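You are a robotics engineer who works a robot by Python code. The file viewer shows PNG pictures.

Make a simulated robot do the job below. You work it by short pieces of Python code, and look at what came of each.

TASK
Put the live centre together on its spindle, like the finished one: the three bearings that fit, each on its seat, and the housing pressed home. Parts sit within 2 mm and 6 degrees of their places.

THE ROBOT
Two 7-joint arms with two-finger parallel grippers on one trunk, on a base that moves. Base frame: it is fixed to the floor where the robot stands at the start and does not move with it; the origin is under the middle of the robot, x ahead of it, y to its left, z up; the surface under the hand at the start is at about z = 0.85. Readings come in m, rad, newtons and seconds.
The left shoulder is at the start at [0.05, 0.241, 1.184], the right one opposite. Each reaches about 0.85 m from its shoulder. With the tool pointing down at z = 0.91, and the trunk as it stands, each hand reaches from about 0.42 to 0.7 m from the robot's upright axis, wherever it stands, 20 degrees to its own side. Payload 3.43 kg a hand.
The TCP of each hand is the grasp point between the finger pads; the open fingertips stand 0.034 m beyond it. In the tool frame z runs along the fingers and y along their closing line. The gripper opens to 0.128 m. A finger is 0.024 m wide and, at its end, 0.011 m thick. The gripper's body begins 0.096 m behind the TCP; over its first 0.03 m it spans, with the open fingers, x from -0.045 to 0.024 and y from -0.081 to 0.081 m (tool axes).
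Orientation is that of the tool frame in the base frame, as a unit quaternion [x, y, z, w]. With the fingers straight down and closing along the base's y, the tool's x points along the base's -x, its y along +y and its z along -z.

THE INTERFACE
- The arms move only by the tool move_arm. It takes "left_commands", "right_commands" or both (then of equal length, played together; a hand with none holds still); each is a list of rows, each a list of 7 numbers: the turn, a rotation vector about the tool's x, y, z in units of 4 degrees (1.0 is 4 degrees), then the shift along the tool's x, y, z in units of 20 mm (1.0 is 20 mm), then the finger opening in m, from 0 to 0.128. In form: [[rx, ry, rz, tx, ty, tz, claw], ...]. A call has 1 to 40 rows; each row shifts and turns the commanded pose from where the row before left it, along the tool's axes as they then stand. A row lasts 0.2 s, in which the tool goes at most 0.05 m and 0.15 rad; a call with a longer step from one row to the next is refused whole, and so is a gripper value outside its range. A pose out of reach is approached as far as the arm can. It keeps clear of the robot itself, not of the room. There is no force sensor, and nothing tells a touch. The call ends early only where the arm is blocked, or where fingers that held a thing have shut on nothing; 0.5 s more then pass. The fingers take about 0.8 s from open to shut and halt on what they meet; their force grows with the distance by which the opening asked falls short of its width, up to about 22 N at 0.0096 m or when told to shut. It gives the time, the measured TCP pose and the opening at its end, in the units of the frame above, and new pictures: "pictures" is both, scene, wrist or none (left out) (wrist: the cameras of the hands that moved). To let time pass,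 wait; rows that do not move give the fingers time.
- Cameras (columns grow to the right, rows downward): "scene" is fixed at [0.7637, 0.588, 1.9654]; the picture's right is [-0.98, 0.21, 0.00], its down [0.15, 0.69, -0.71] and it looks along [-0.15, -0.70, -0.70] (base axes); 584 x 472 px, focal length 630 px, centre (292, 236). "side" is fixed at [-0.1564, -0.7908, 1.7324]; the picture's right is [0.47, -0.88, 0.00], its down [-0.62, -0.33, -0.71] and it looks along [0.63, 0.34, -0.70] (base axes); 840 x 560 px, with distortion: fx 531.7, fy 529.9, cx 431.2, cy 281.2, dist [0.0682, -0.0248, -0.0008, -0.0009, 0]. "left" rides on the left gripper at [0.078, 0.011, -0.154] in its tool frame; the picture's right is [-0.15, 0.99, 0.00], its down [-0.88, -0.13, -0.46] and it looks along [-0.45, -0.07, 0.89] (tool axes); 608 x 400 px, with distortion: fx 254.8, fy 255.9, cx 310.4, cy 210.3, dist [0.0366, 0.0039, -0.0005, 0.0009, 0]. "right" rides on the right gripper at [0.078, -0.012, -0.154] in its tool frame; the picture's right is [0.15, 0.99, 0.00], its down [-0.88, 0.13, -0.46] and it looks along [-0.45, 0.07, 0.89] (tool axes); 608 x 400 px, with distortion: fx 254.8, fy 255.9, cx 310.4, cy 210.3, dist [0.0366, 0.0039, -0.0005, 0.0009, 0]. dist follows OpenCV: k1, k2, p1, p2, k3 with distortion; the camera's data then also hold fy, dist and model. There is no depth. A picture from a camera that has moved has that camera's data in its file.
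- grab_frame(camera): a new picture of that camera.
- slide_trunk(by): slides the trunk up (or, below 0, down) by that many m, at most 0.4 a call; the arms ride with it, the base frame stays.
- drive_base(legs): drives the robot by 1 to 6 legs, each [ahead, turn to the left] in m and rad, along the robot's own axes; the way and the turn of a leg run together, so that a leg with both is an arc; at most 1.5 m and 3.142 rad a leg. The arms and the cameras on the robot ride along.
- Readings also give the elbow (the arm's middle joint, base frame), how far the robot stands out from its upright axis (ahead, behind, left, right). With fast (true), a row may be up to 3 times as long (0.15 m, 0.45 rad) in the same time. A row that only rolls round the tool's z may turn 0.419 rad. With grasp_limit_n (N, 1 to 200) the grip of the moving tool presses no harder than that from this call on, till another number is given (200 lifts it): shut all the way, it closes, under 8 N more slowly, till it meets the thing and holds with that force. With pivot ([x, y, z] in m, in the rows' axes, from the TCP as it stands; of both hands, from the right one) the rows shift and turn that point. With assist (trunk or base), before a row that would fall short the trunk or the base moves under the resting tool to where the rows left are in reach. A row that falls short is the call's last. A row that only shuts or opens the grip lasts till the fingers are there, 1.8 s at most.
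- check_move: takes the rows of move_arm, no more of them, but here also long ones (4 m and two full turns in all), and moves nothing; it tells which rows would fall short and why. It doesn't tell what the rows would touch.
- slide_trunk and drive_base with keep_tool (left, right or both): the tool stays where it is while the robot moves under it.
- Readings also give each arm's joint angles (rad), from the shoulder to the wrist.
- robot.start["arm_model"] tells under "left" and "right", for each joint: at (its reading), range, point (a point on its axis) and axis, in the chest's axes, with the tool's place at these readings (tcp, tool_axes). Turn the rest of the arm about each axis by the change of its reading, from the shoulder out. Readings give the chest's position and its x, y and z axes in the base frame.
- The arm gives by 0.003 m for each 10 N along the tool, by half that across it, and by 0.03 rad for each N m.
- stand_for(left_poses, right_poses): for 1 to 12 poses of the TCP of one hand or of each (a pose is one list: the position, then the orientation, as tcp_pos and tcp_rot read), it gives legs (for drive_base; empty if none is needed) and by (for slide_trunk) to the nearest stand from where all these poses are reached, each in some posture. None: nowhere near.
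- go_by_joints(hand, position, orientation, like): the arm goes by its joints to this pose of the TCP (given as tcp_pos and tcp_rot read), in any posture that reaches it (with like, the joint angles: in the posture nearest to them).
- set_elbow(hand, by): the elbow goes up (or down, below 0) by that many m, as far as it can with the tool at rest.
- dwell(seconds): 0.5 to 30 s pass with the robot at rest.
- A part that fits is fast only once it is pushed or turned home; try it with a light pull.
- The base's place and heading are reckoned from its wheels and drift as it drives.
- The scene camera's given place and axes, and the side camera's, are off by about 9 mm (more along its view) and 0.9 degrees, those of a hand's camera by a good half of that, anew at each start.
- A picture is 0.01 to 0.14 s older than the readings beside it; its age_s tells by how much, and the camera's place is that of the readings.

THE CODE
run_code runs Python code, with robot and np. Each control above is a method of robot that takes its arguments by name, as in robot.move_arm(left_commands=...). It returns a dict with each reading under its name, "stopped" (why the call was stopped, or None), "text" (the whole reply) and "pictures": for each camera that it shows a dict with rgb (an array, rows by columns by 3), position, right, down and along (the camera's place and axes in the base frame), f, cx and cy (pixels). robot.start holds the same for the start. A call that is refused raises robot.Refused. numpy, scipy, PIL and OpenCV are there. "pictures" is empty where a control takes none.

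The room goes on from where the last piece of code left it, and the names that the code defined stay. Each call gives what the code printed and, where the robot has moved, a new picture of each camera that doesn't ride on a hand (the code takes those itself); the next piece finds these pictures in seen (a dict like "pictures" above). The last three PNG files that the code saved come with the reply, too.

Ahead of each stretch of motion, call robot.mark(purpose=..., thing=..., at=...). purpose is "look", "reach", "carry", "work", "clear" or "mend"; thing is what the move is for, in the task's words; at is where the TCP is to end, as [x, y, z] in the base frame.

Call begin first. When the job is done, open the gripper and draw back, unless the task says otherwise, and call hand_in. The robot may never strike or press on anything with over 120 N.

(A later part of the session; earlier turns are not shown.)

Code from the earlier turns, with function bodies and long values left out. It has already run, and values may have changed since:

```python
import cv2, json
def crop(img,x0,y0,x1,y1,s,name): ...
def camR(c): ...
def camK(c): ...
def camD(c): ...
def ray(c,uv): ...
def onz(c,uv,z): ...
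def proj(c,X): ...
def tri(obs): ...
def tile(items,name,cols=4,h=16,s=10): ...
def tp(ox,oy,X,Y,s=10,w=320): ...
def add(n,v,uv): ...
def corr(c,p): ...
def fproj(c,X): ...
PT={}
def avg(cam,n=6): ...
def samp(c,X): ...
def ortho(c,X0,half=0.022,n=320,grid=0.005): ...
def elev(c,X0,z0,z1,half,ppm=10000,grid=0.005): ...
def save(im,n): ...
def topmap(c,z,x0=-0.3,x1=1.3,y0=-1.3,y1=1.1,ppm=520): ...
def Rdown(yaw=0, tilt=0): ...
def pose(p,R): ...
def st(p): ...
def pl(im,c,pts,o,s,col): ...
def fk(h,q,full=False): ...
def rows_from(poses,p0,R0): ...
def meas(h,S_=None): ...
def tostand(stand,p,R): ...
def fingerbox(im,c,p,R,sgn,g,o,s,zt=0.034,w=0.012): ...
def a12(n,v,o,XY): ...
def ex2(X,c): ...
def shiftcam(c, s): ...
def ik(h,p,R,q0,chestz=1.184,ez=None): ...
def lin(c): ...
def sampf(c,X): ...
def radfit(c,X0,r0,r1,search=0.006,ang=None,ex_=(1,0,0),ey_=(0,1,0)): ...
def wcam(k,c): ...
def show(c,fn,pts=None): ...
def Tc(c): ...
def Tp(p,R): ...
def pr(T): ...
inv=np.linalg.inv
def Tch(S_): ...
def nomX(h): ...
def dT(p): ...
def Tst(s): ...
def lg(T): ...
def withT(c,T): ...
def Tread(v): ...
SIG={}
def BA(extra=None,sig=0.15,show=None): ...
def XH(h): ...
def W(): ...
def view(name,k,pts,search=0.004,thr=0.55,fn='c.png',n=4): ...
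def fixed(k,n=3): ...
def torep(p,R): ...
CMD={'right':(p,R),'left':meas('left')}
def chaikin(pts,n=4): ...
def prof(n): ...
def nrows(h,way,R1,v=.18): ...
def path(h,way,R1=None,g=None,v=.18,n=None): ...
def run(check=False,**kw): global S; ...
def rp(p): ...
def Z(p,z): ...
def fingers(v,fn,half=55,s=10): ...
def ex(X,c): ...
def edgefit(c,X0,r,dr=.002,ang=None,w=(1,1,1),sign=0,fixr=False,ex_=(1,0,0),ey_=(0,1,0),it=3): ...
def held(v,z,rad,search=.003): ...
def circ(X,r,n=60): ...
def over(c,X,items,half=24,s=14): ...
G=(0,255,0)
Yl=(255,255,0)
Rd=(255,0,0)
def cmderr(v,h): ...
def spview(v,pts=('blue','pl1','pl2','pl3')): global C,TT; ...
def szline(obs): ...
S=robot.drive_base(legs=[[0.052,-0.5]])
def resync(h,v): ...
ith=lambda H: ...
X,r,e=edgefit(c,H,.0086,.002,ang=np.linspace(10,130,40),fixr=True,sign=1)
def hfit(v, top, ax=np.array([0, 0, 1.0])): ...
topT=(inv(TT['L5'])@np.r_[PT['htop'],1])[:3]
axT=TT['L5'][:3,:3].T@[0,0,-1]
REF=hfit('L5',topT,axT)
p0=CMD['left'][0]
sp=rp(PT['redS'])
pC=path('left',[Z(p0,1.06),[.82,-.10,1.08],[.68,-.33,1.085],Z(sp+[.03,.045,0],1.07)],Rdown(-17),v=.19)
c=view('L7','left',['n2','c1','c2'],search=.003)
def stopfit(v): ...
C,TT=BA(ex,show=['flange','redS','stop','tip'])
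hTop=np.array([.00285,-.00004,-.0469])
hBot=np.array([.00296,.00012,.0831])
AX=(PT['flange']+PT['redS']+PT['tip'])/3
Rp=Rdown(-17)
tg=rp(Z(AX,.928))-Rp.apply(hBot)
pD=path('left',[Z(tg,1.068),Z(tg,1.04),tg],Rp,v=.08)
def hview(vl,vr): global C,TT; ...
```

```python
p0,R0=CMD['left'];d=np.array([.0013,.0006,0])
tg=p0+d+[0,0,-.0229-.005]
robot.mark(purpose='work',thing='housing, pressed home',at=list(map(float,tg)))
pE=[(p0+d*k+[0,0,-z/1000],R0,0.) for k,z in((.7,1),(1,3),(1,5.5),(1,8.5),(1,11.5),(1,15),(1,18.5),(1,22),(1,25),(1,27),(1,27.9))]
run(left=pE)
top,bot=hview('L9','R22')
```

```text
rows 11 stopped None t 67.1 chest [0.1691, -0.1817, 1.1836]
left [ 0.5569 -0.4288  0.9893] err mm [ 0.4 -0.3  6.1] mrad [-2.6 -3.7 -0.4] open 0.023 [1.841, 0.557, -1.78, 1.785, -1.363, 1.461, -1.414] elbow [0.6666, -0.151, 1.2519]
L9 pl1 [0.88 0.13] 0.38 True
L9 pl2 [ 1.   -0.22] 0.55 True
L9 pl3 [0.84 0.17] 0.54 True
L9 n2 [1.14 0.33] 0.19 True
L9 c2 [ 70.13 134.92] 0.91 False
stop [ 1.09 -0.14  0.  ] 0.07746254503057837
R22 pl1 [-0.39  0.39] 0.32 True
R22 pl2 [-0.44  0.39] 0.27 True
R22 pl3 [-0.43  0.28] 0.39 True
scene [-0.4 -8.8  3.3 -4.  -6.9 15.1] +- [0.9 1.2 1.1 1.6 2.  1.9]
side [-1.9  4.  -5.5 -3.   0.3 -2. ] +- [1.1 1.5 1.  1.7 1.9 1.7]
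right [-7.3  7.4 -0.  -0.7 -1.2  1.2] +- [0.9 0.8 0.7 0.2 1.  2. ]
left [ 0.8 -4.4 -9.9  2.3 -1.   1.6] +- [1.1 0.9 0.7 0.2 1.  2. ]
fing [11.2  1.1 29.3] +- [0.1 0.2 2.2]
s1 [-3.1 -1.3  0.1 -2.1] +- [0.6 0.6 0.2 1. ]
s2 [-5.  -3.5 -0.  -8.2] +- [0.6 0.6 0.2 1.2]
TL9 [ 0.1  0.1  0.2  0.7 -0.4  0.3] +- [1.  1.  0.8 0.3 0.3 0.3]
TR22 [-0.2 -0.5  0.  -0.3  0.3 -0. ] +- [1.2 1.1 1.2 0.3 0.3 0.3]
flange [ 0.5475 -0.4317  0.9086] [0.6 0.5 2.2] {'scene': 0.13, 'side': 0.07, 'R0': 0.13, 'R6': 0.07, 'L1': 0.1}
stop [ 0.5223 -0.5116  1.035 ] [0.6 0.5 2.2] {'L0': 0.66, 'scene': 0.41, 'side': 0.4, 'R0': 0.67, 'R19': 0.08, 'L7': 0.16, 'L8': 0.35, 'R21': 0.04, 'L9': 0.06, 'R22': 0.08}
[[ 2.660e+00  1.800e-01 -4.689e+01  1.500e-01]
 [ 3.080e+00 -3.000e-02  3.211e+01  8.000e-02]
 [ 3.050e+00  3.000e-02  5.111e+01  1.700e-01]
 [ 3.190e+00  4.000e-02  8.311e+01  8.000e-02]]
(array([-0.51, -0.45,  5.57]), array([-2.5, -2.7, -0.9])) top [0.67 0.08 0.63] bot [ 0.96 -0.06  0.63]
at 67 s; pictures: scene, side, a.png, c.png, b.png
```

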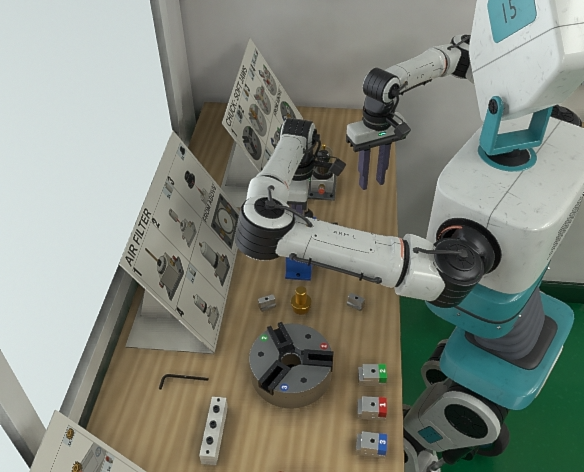

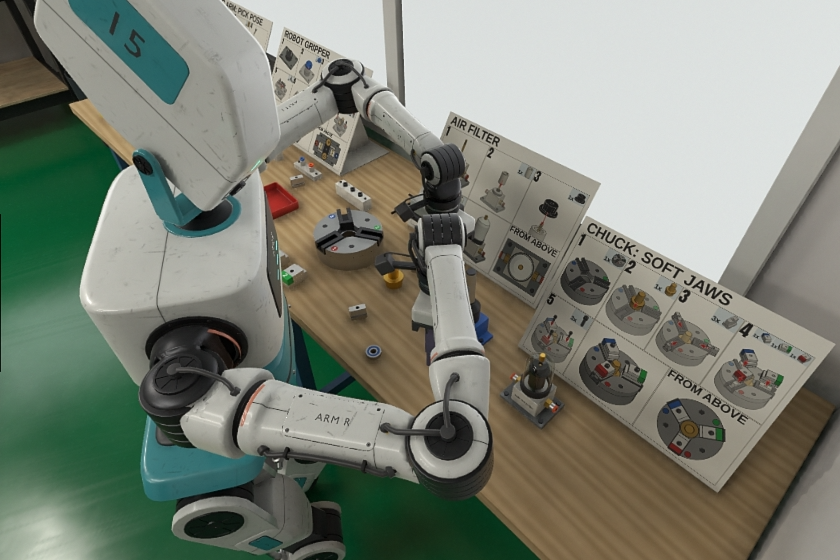

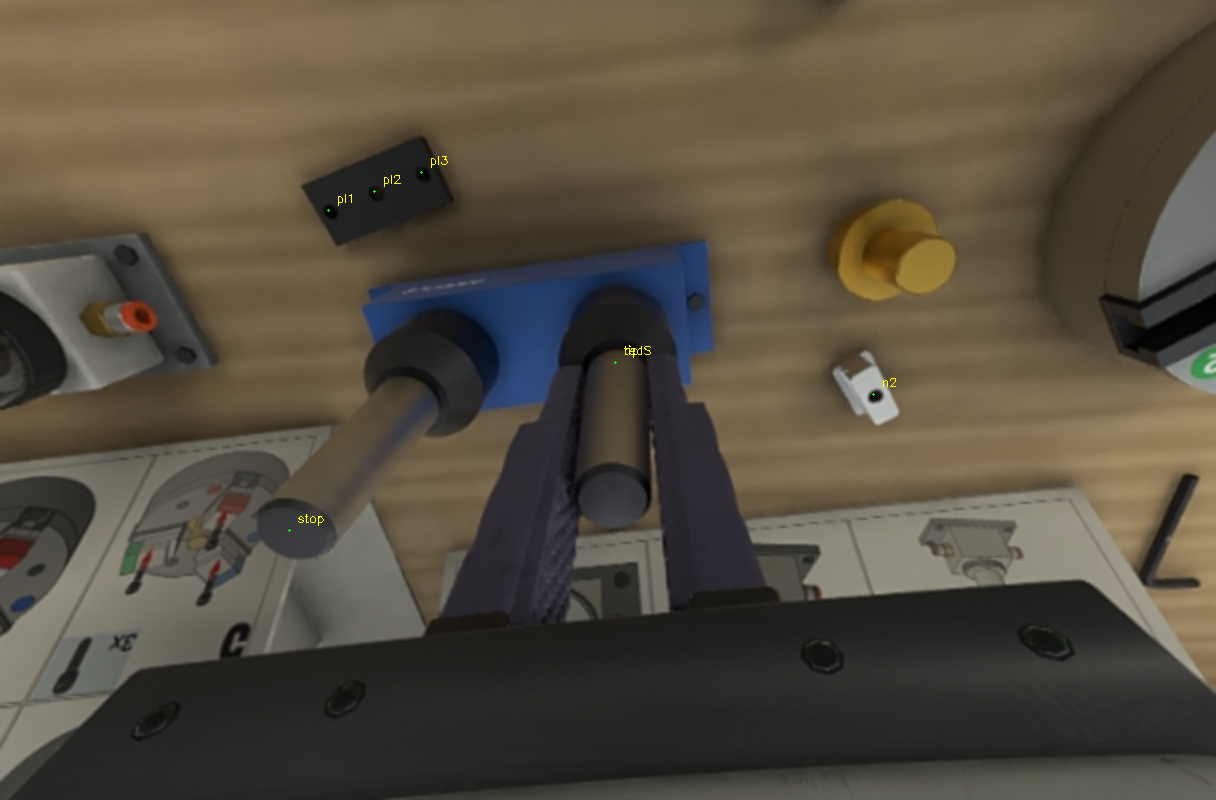

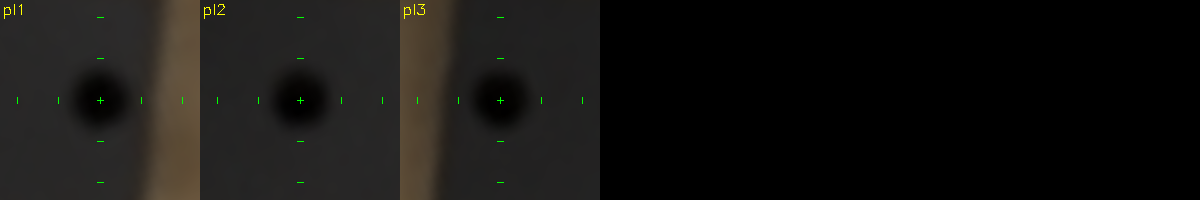

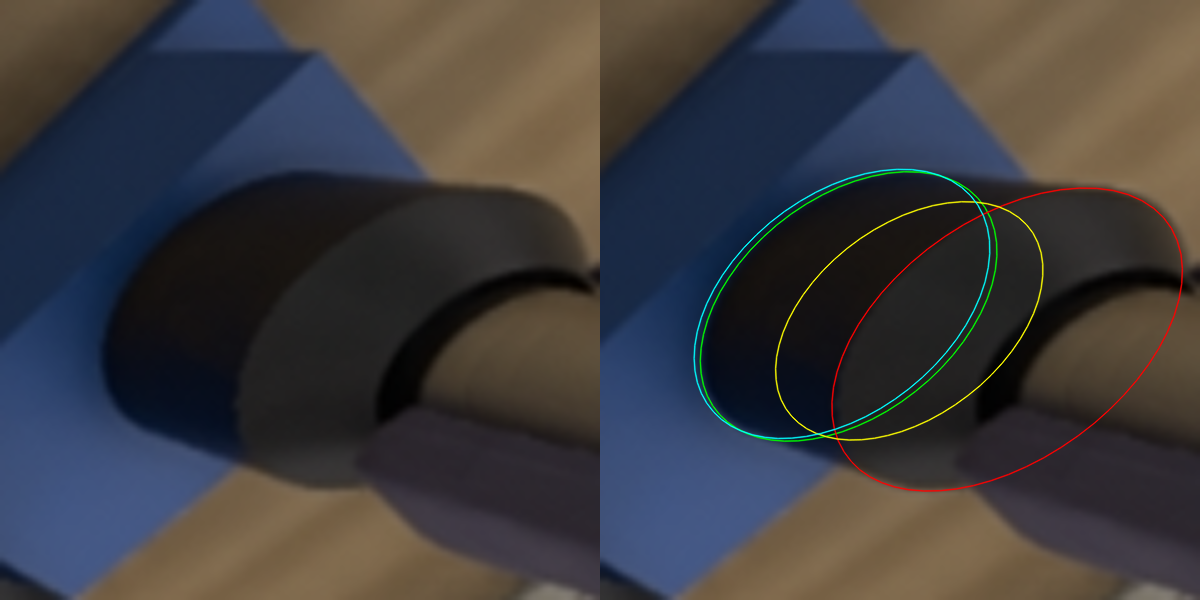

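```python
def zfit(v,xy,z0,r,sign):
    # height of a circle's near edge for a known axis
    c=C[v];d=c['position'][:2]-xy;a=np.arctan2(d[1],d[0])+np.radians(np.linspace(-55,55,45));zz=z0+np.linspace(-.005,.005,201)
    X=np.stack(np.broadcast_arrays(xy[0]+r*np.cos(a)[:,None],xy[1]+r*np.sin(a)[:,None],zz[None,:]),-1)
    g=np.gradient(sampf(c,X).sum(-1).mean(0))*sign;return round(zz[g.argmax()]*1000,2)
def zrep(v):
    for nm,xy in(('sample',PT['stop'][:2]),('mine',AX[:2])):
        print(v,nm,zfit(v,xy,.905,.025,-1),zfit(v,xy,.938,.025,1),zfit(v,xy,.957,.012,1))
zrep('R22')
p0,R0=CMD['left']
run(left=[(p0+[-.0003*k,0,-z/1000],R0,0.) for k,z in((.5,1.5),(1,3.5),(1,5),(1,5))])
top,bot=hview('L10','R23');zrep('R23')
```

```text
R22 sample 905.75 938.75 956.65
R22 mine 907.15 940.35 957.95
rows 4 stopped None t 68.0 chest [0.168, -0.1803, 1.1835]
left [ 0.5551 -0.4294  0.9893] err mm [-1.1 -0.9 11.1] mrad [-2.6 -3.7 -0.4] open 0.023 [1.84, 0.555, -1.782, 1.784, -1.365, 1.459, -1.414] elbow [0.6692, -0.1522, 1.253]
L10 pl1 [-0.16 -1.33] 0.44 True
L10 pl2 [-0.18 -1.36] 0.45 True
L10 pl3 [-0.06 -1.17] 0.53 True
L10 n2 [ 0.87 -0.57] 0.17 True
L10 c2 [ 81.73 157.39] 0.92 False
stop [ 0.58 -2.21  0.  ] 0.07250552516744449
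R23 pl1 [-0.4 -0.7] 0.34 True
R23 pl2 [-0.41 -0.77] 0.28 True
R23 pl3 [-0.39 -0.94] 0.45 True
scene [-0.3 -8.9  3.2 -4.  -6.8 15.1] +- [0.9 1.2 1.1 1.6 2.  1.9]
side [-1.8  3.9 -5.5 -2.9  0.3 -2.1] +- [1.1 1.5 1.  1.7 1.9 1.7]
right [-7.4  7.5 -0.  -0.7 -1.2  1.1] +- [0.9 0.8 0.7 0.2 1.  2. ]
left [ 0.7 -4.4 -9.9  2.3 -1.   1.5] +- [1.1 0.9 0.7 0.2 1.  2. ]
fing [11.2  1.1 29.3] +- [0.1 0.2 2.2]
s1 [-3.1 -1.3  0.1 -2.1] +- [0.6 0.6 0.2 1. ]
s2 [-5.  -3.3 -0.1 -8.1] +- [0.6 0.6 0.2 1.1]
TL10 [-0.1 -0.1 -0.3  0.3  0.6  1. ] +- [1.  1.  0.8 0.3 0.3 0.3]
TR23 [-0.1 -0.2 -0.5  0.5  0.5  0.1] +- [1.2 1.  1.2 0.3 0.3 0.3]
flange [ 0.5475 -0.4317  0.9087] [0.6 0.5 2.2] {'scene': 0.13, 'side': 0.07, 'R0': 0.13, 'R6': 0.07, 'L1': 0.1}
stop [ 0.5223 -0.5117  1.0352] [0.6 0.5 2.2] {'L0': 0.7, 'scene': 0.43, 'side': 0.41, 'R0': 0.7, 'R19': 0.09, 'L7': 0.14, 'L8': 0.31, 'R21': 0.06, 'L9': 0.08, 'R22': 0.04, 'L10': 0.11, 'R23': 0.16}
[[ 1.130e+00 -1.400e+00 -4.689e+01  1.300e-01]
 [ 3.110e+00  0.000e+00  3.211e+01  5.000e-02]
 [ 3.090e+00  1.800e-01  5.111e+01  1.700e-01]
 [ 3.370e+00  8.000e-02  8.311e+01  1.000e-01]]
(array([-0.51, -0.66,  9.75]), array([-3. , -4. , -0.6])) top [ 0.34  0.03 -0.36] bot [ 0.8  -0.18 -0.36]
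R23 sample 905.9 938.9 956.75
R23 mine 906.0 939.25 957.05
at 68 s; pictures: scene, side, a.png, c.png, b.png
```

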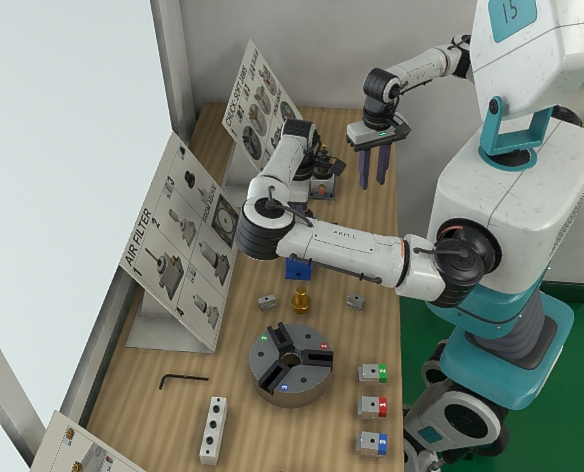

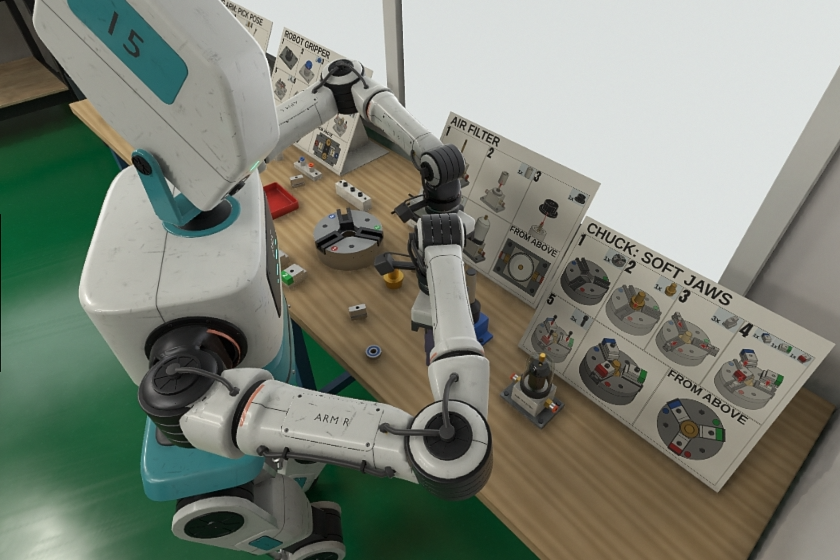

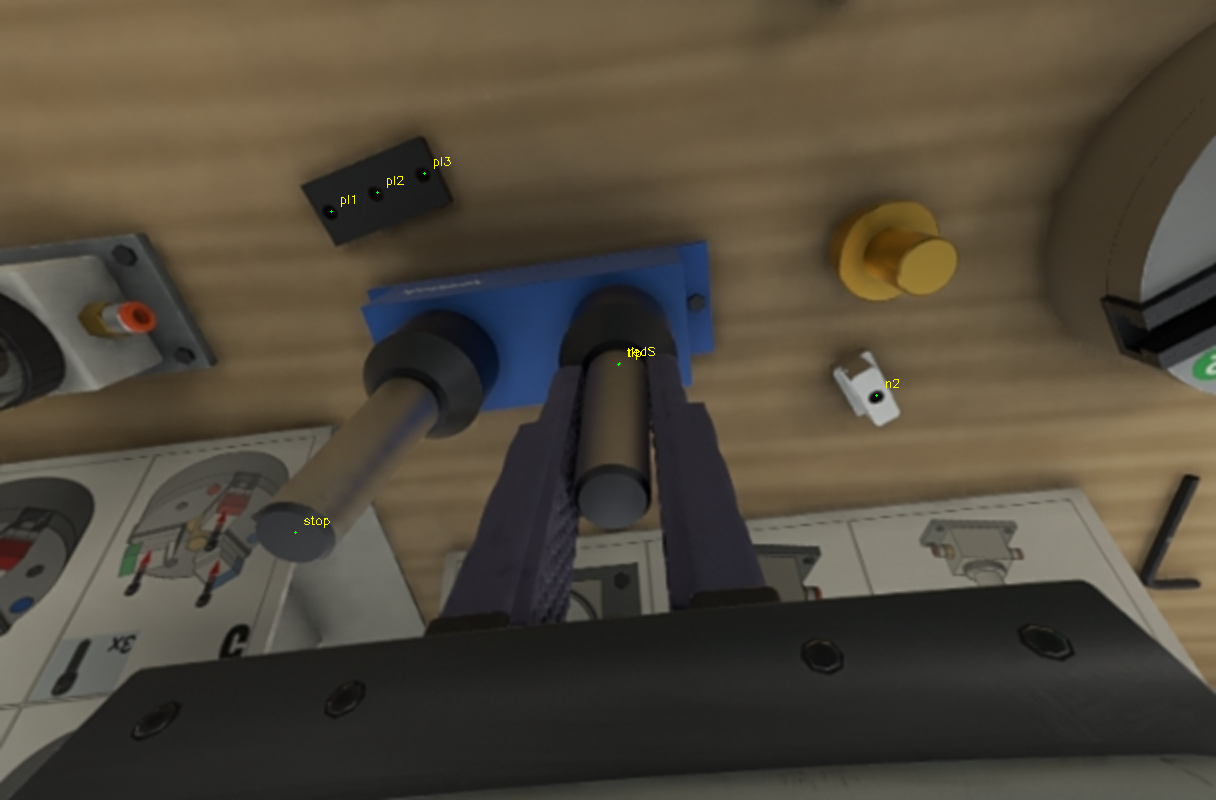

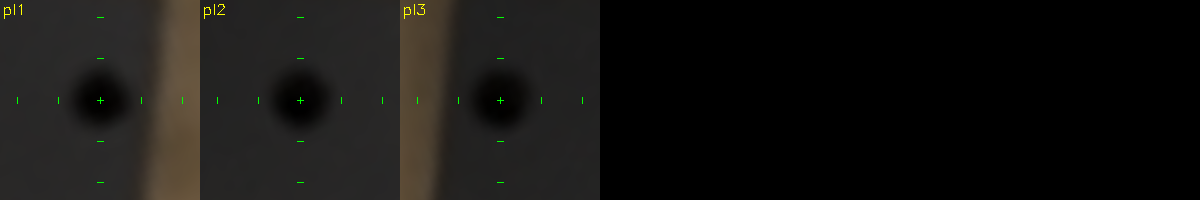

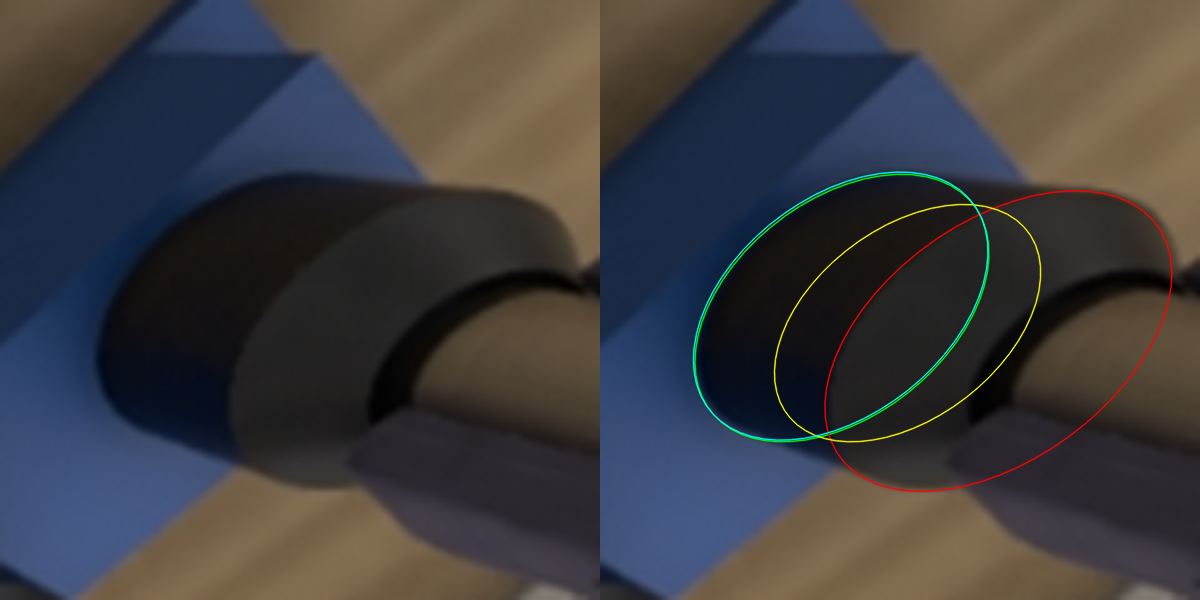

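```python
p0,R0=CMD['left']
robot.mark(purpose='work',thing='housing, light pull to check the fit',at=list(map(float,p0+[0,0,.0128])))
run(left=[(p0+[0,0,z/1000],R0,0.) for z in(3,7,10.5,12.8,12.8)])
top,bot=hview('L11','R24');zrep('R24')
```

```text
rows 5 stopped None t 69.3 chest [0.1712, -0.1823, 1.1833]
left [ 0.5556 -0.4291  0.9897] err mm [-0.6 -0.6 -1.3] mrad [-4.3 -1.4 -0.4] open 0.023 [1.843, 0.562, -1.775, 1.792, -1.361, 1.463, -1.412] elbow [0.6676, -0.1496, 1.2558]
L11 pl1 [ 0.32 -0.23] 0.38 True
L11 pl2 [ 0.2  -0.45] 0.38 True
L11 pl3 [ 0.23 -0.28] 0.5 True
L11 n2 [-0.   -0.28] 0.16 True
L11 c2 [ 2.68 -0.76] 0.84 False
stop [ 0.01 -0.16  0.  ] 0.049224601071233214
R24 pl1 [-1.81  0.51] 0.32 True
R24 pl2 [-1.63  0.45] 0.3 True
R24 pl3 [-1.66  0.37] 0.4 True
scene [-0.4 -8.8  3.3 -4.1 -6.9 15. ] +- [0.9 1.2 1.1 1.6 2.  1.9]
side [-1.8  3.9 -5.5 -2.9  0.3 -2.2] +- [1.1 1.5 1.  1.7 1.9 1.7]
right [-7.5  7.5  0.1 -0.7 -1.1  1.1] +- [0.9 0.8 0.7 0.2 1.  2. ]
left [ 0.8 -4.4 -9.8  2.3 -1.   1.4] +- [1.1 0.9 0.7 0.2 1.  2. ]
fing [11.2  1.1 29.3] +- [0.1 0.2 2.2]
s1 [-3.2 -1.3  0.1 -2.2] +- [0.6 0.6 0.2 1. ]
s2 [-4.9 -3.3 -0.1 -8.1] +- [0.6 0.6 0.2 1.1]
TL11 [ 0.1  0.5  0.6  0.2  0.2 -0.1] +- [1.  1.  0.8 0.2 0.2 0.3]
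TR24 [-0.8 -0.6 -0.  -0.4  1.1 -0.6] +- [1.3 1.  1.2 0.3 0.3 0.3]
flange [ 0.5475 -0.4317  0.9087] [0.6 0.5 2.2] {'scene': 0.13, 'side': 0.07, 'R0': 0.13, 'R6': 0.07, 'L1': 0.09}
stop [ 0.5223 -0.5117  1.0352] [0.6 0.5 2.2] {'L0': 0.7, 'scene': 0.43, 'side': 0.41, 'R0': 0.7, 'R19': 0.1, 'L7': 0.15, 'L8': 0.3, 'R21': 0.07, 'L9': 0.09, 'R22': 0.04, 'L10': 0.12, 'R23': 0.15, 'L11': 0.06, 'R24': 0.04}
[[ 2.590e+00  4.000e-01 -4.689e+01  1.300e-01]
 [ 3.120e+00 -2.000e-02  3.211e+01  9.000e-02]
 [ 2.860e+00 -6.000e-02  5.111e+01  1.100e-01]
 [ 3.150e+00  0.000e+00  8.311e+01  1.400e-01]]
(array([-0.76, -0.37, -1.22]), array([-2.6,  0.4, -1.3])) top [0.37 0.29 1.46] bot [0.25 0.15 1.46]
R24 sample 905.7 938.9 956.65
R24 mine 907.7 940.9 958.65
at 69 s; pictures: scene, side, a.png, c.png, b.png
```

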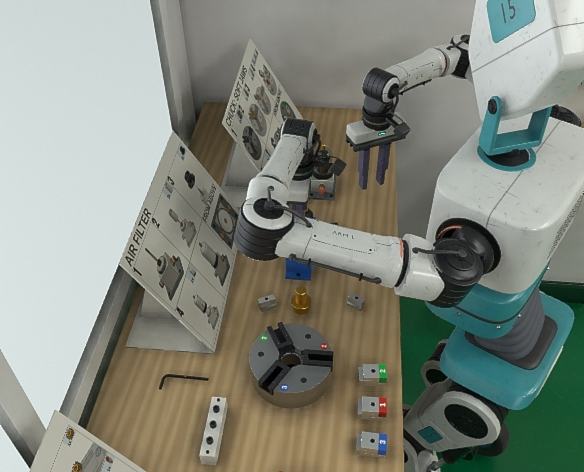

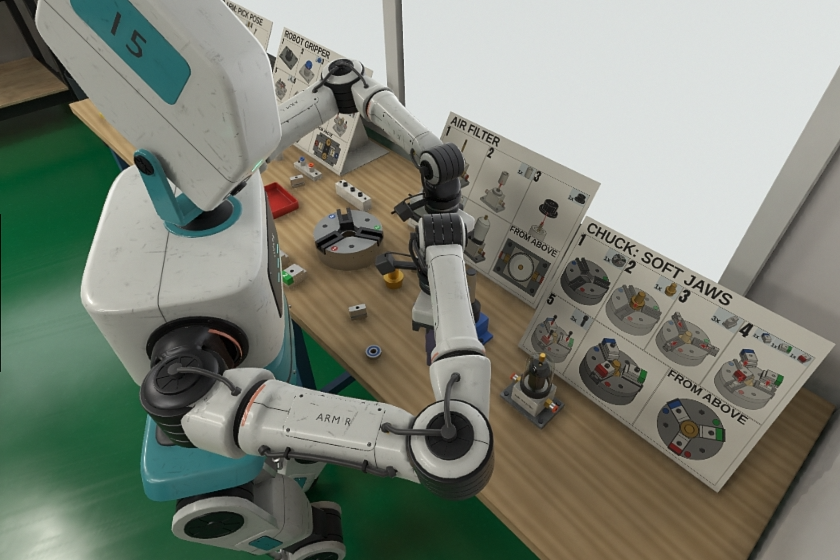

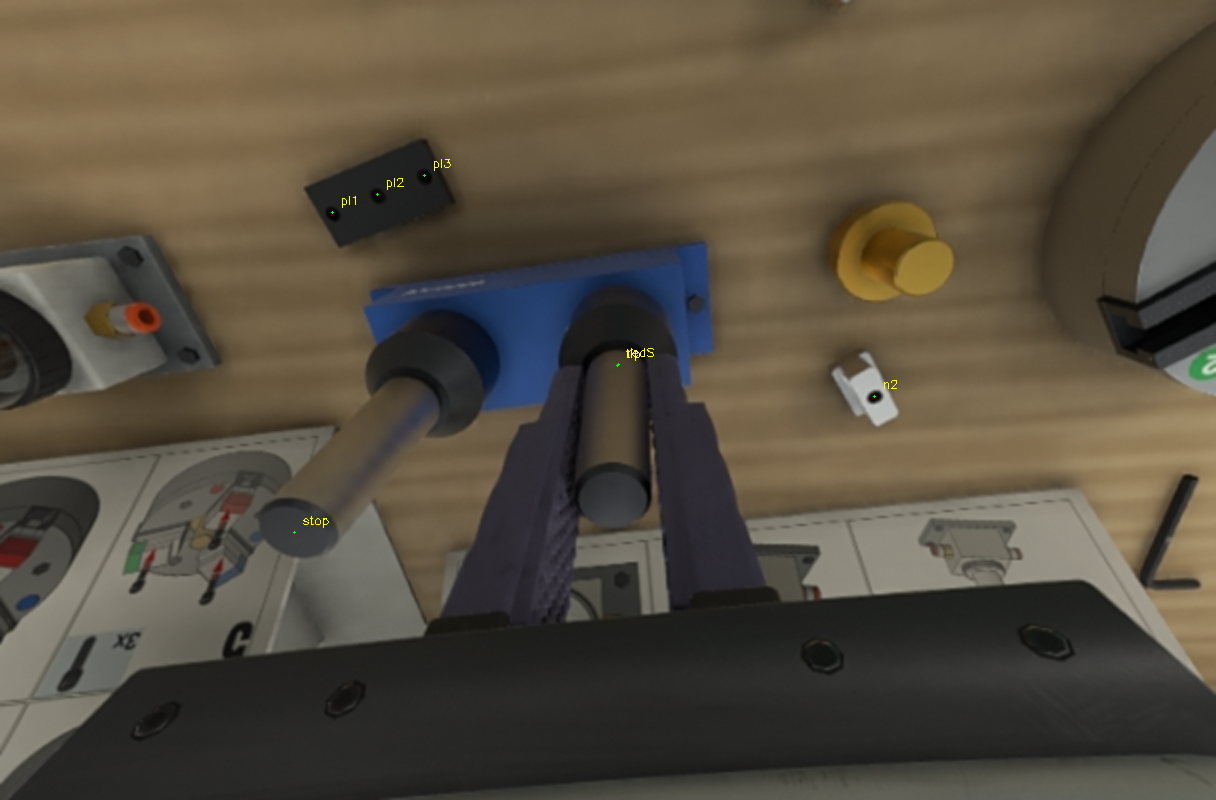

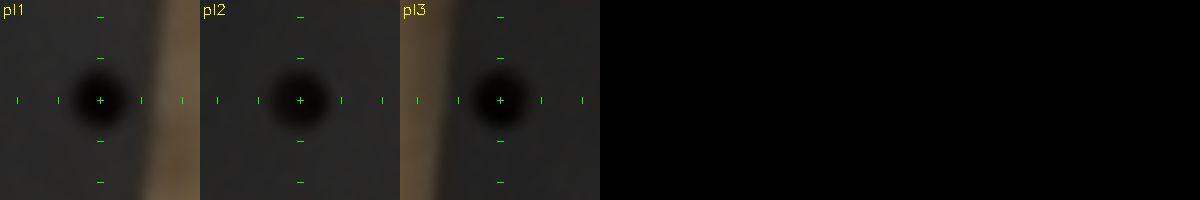

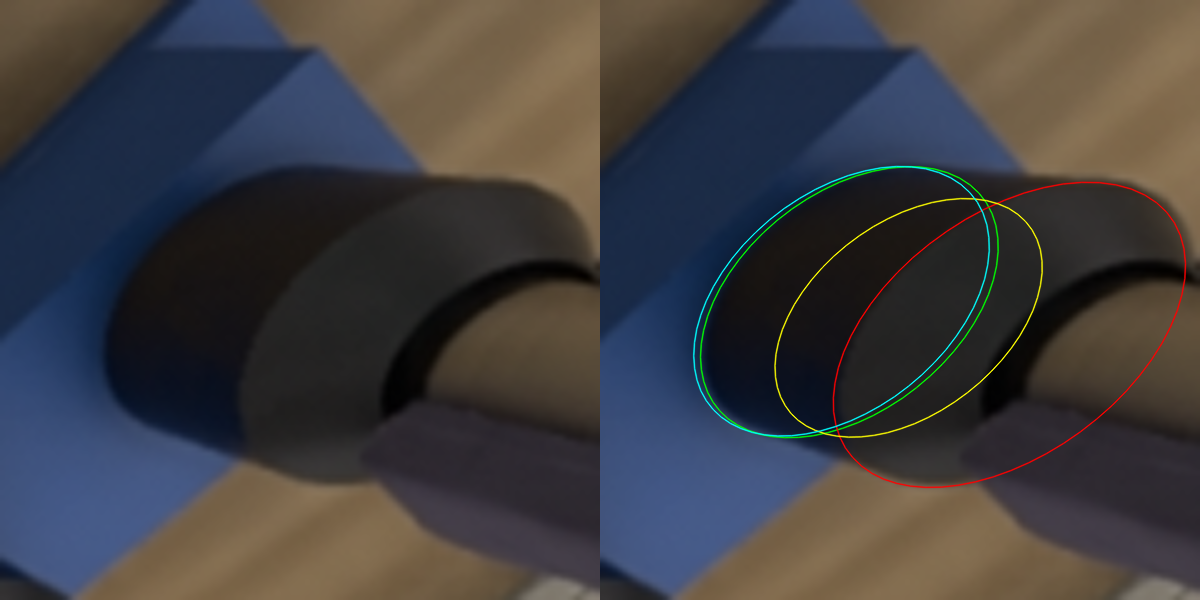

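```python
p0,R0=CMD['left']
run(left=[(p0+[0,0,z/1000],R0,0.) for z in(1.5,3,3)])
top,bot=hview('L12','R25');zrep('R25')
```

```text
rows 3 stopped None t 69.9 chest [0.1712, -0.1822, 1.1834]
left [ 0.5548 -0.4286  0.9932] err mm [-1.4 -0.1 -0.8] mrad [-2.6 -3.7 -0.4] open 0.023 [1.848, 0.557, -1.772, 1.792, -1.356, 1.47, -1.408] elbow [0.6677, -0.1517, 1.2545]
L12 pl1 [0.61 0.14] 0.39 True
L12 pl2 [0.61 0.08] 0.36 True
L12 pl3 [0.61 0.05] 0.53 True
L12 n2 [0.41 0.41] 0.19 True
L12 c2 [107.69 206.8 ] 0.79 False
stop [0.69 0.23 0.  ] 0.04667311552196425
R25 pl1 [-1.55  0.53] 0.32 True
R25 pl2 [-1.62  0.55] 0.3 True
R25 pl3 [-1.46  0.35] 0.41 True
scene [-0.4 -8.7  3.3 -4.2 -7.  14.9] +- [0.9 1.2 1.1 1.6 2.  1.9]
side [-1.7  3.9 -5.4 -2.9  0.3 -2.3] +- [1.1 1.5 1.  1.7 1.9 1.7]
right [-7.5  7.7  0.2 -0.7 -1.1  1. ] +- [0.8 0.8 0.6 0.2 1.  2. ]
left [ 0.8 -4.5 -9.6  2.3 -1.   1.3] +- [1.1 0.8 0.7 0.2 1.  2. ]
fing [11.3  1.1 29.3] +- [0.1 0.2 2.2]
s1 [-3.2 -1.3  0.1 -2.2] +- [0.6 0.6 0.2 1. ]
s2 [-4.9 -3.4 -0.  -8.1] +- [0.6 0.6 0.2 1.1]
TL12 [-0.2 -0.   0.9  0.4 -0.4  0.1] +- [1.  1.  0.8 0.2 0.2 0.2]
TR25 [-0.8 -0.5  0.  -0.4  1.  -0.5] +- [1.3 1.  1.2 0.3 0.3 0.3]
flange [ 0.5475 -0.4317  0.9087] [0.6 0.5 2.2] {'scene': 0.13, 'side': 0.07, 'R0': 0.13, 'R6': 0.07, 'L1': 0.1}
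stop [ 0.5223 -0.5117  1.0352] [0.6 0.5 2.2] {'L0': 0.69, 'scene': 0.44, 'side': 0.41, 'R0': 0.71, 'R19': 0.1, 'L7': 0.13, 'L8': 0.32, 'R21': 0.08, 'L9': 0.08, 'R22': 0.04, 'L10': 0.13, 'R23': 0.15, 'L11': 0.07, 'R24': 0.04, 'L12': 0.08, 'R25': 0.03}
[[ 2.000e+00 -1.070e+00 -4.689e+01  1.800e-01]
 [ 3.110e+00  1.000e-02  3.211e+01  7.000e-02]
 [ 2.740e+00  3.000e-02  5.111e+01  1.600e-01]
 [ 2.900e+00 -1.400e-01  8.311e+01  7.000e-02]]
(array([-1.66, -0.22, -0.62]), array([-1.8, -3.4, -1.1])) top [-0.69  0.37  5.04] bot [-0.32  0.32  5.04]
R25 sample 905.8 938.95 956.75
R25 mine 910.0 943.0 961.45
at 70 s; pictures: scene, side, a.png, c.png, b.png
```

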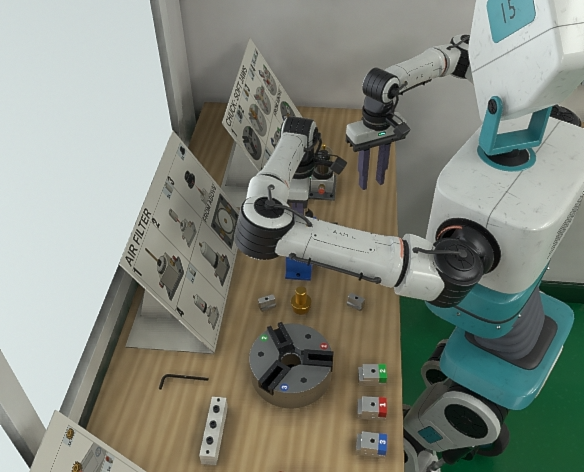

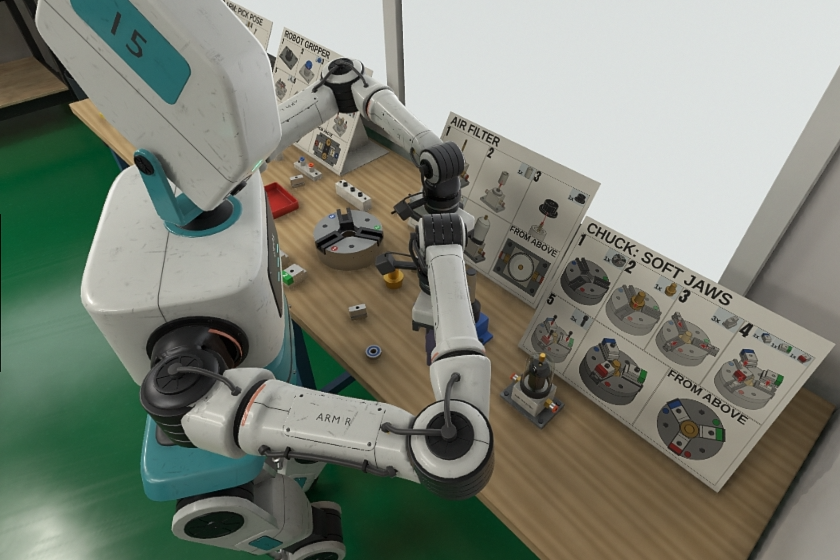

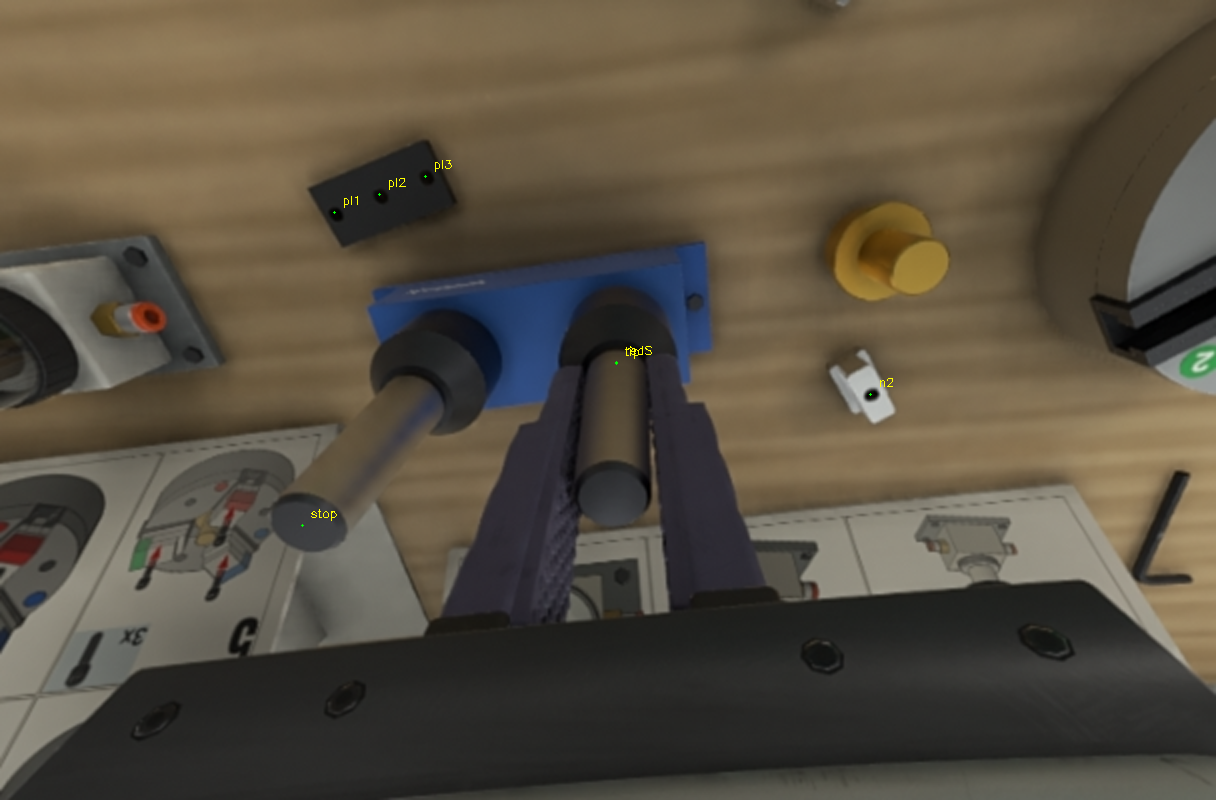

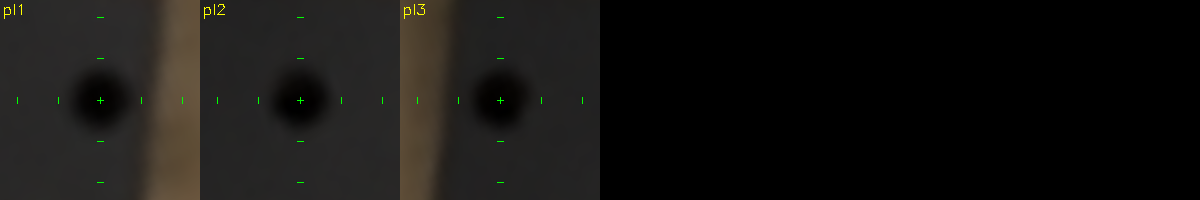

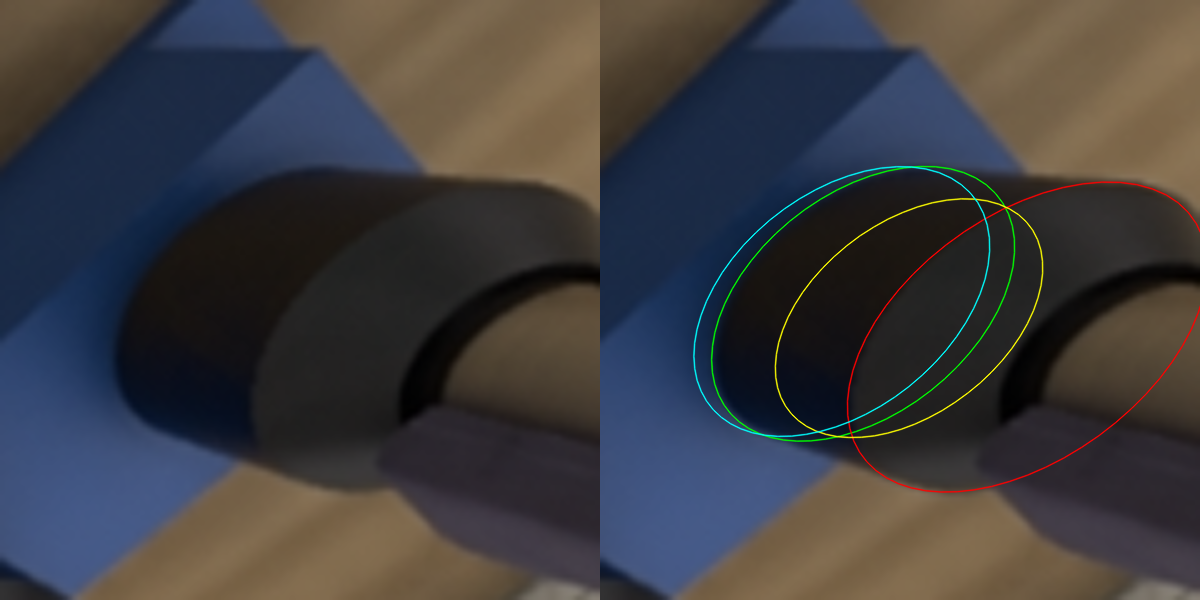

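```python
p0,R0=CMD['left'];ZH=p0[2]-.0052-.0005   # commanded height at which the housing just reaches home
robot.mark(purpose='work',thing='housing, lifted clear to press it again',at=list(map(float,Z(p0,ZH+.044))))
run(left=path('left',[Z(p0,ZH+.044)],v=.05))
def hview(vl,vr):
    global C,TT
    c=view(vl,'left',['pl1','pl2','pl3','n2'],search=.002);show(c,'a.png');stopfit(vl)
    view(vr,'right',['pl1','pl2','pl3'],search=.002)
    X,r,e=edgefit(C[vr],PT['stop'],.0086,.002,fixr=True);add('stop',vr,fproj(C[vr],X)[0]);SIG[('stop',vr)]=.3
    import io,contextlib
    with contextlib.redirect_stdout(io.StringIO()): C,TT=BA(ex,show=[])
    T=TT[vl];top=(T@np.r_[hTop,1])[:3];bot=(T@np.r_[hBot,1])[:3]
    print(hfit(vl,topT,axT));print(cmderr(vl,'left'),'top',np.round((top-Z(AX,PT['stop'][2]))*1000,2),'bot',np.round((bot-Z(AX,PT['stop'][2]-.13))*1000,2))
    c=C[vr];o=np.array([488,70]);im=cv2.resize(c['rgb'][70:190,488:608],None,fx=5,fy=5,interpolation=cv2.INTER_CUBIC);im2=im.copy()
    for Y,r,col in((bot,.025,G),(bot+(top-bot)*33/130,.025,Rd),(Z(AX,PT['flange'][2]+.012),.021,Yl),(Z(AX,PT['flange'][2]+.021),.014,Yl),(Z(AX,PT['stop'][2]-.13),.025,(0,255,255))): pl(im2,c,circ(Y,r),o,5,col)
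    save(np.hstack([im,im2]),'b.png');return top,bot
top,bot=hview('L13','R26')
```

```text
rows 5 stopped None t 71.4 chest [0.1712, -0.1823, 1.1833]
left [ 0.5554 -0.4299  1.0328] err mm [-0.8 -1.4  0.5] mrad [ 1.7 -2.3 -2.4] open 0.023 [1.904, 0.552, -1.721, 1.758, -1.29, 1.546, -1.429] elbow [0.6644, -0.1485, 1.2724]
L13 pl1 [0.62 0.72] 0.39 True
L13 pl2 [0.67 0.76] 0.38 True
L13 pl3 [0.76 1.01] 0.46 True
L13 n2 [0.17 0.11] 0.17 True
stop [0.17 1.03 0.  ] 0.10191775336207087
R26 pl1 [-1.46  0.52] 0.33 True
R26 pl2 [-1.53  0.5 ] 0.28 True
R26 pl3 [-1.43  0.3 ] 0.41 True
[[ 2.010e+00  1.750e+00 -4.689e+01  3.500e-01]
 [ 3.150e+00 -7.000e-02  3.211e+01  1.000e-01]
 [ 2.700e+00 -1.800e-01  5.111e+01  8.000e-02]
 [ 2.490e+00 -2.600e-01  8.311e+01  5.000e-02]]
(array([-1.08, -1.64,  0.42]), array([ 0.3, -1.2, -1.6])) top [-1.00e-02 -1.18e+00  4.44e+01] bot [ 0.1  -0.96 44.4 ]
at 71 s; pictures: scene, side, a.png, c.png, b.png
```

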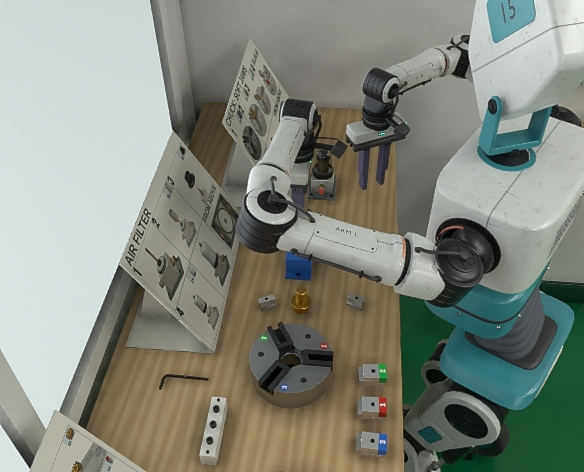

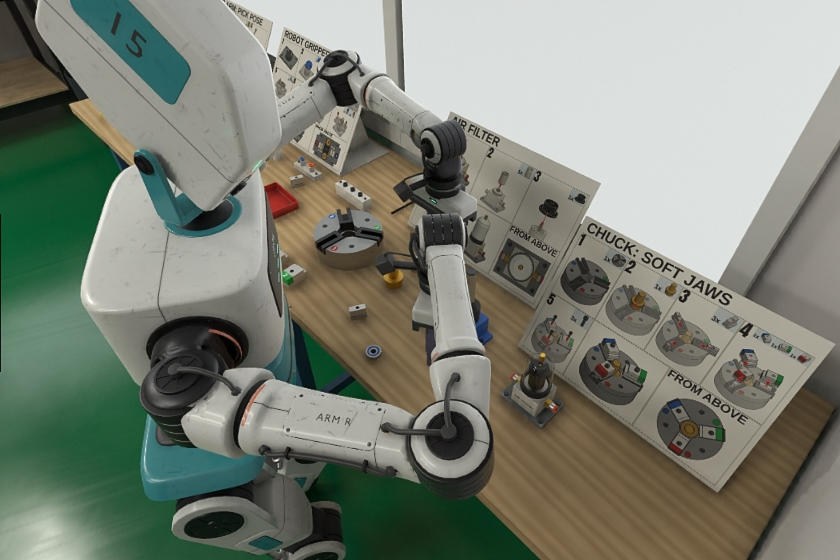

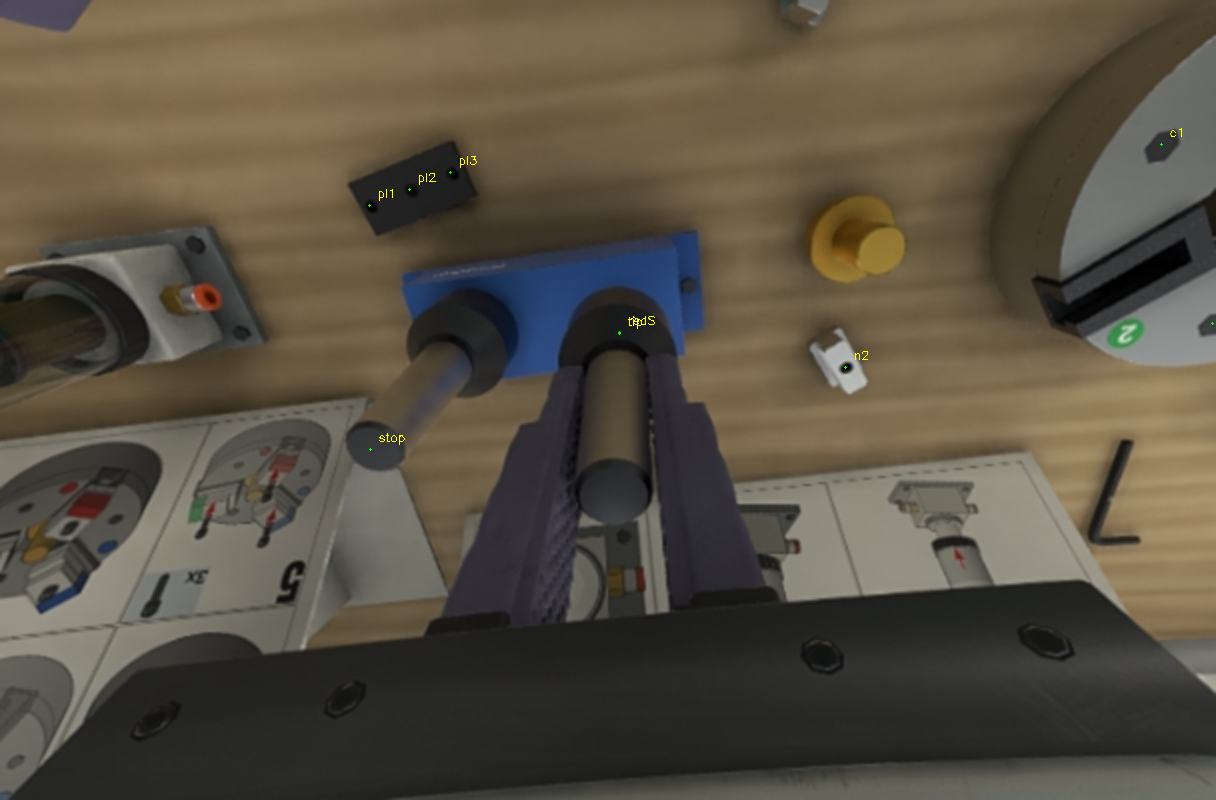

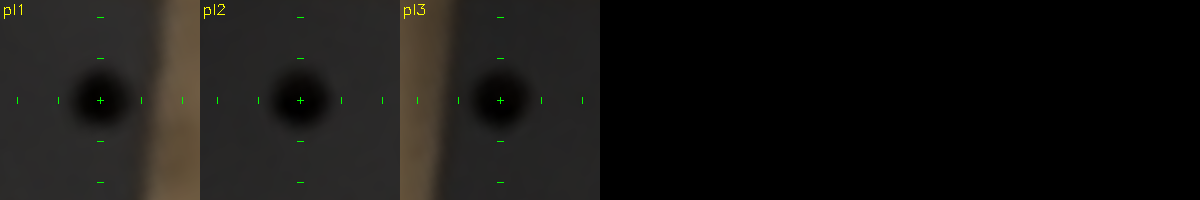

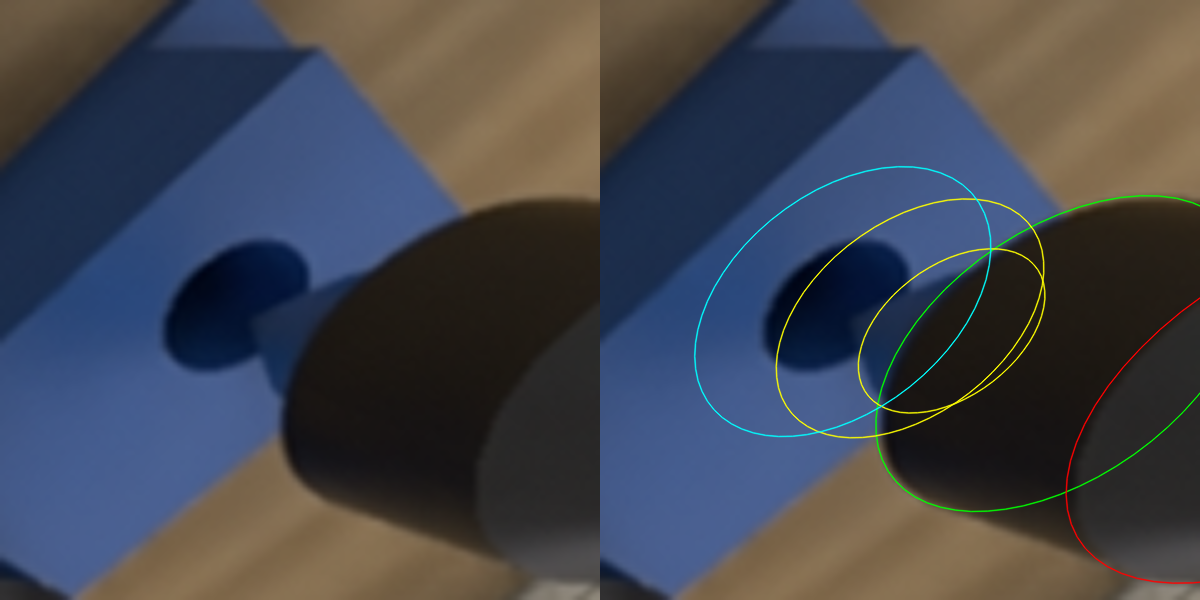

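```python
p0,R0=CMD['left'];d=np.array([-.0003,.0005,0]);tg=Z(p0+d,ZH-.002)
robot.mark(purpose='mend',thing='assembled live centre, set back in its holder',at=list(map(float,tg)))
run(left=path('left',[p0+d-[0,0,.006],tg],v=.032))
top,bot=hview('L14','R27');zrep('R27')
```

```text
rows 10 stopped None t 73.6 chest [0.1712, -0.1823, 1.1828]
left [ 0.5556 -0.4275  0.9885] err mm [-0.3  0.5  2.2] mrad [ 0.   0.  -2.4] open 0.023 [1.848, 0.559, -1.785, 1.792, -1.356, 1.457, -1.414] elbow [0.6688, -0.1535, 1.2561]
L14 pl1 [0.4  0.83] 0.43 True
L14 pl2 [0.46 0.83] 0.34 True
L14 pl3 [0.44 0.73] 0.48 True
L14 n2 [0.4  0.33] 0.13 True
stop [0.33 0.96 0.  ] 0.06355553830044836
R27 pl1 [-1.36  0.37] 0.33 True
R27 pl2 [-1.27  0.33] 0.28 True
R27 pl3 [-1.33  0.2 ] 0.4 True
[[ 3.300e+00  1.200e-01 -4.689e+01  2.100e-01]
 [ 3.140e+00 -9.000e-02  3.211e+01  8.000e-02]
 [ 2.780e+00 -1.600e-01  5.111e+01  1.100e-01]
 [ 2.690e+00 -2.800e-01  8.311e+01  8.000e-02]]
(array([-0.71, -0.39,  1.78]), array([-1. , -0.1, -1.6])) top [ 0.15  0.6  -0.21] bot [ 0.1   0.65 -0.21]
R27 sample 905.8 938.8 956.75
R27 mine 906.35 939.4 956.75
at 74 s; pictures: scene, side, a.png, c.png, b.png
```

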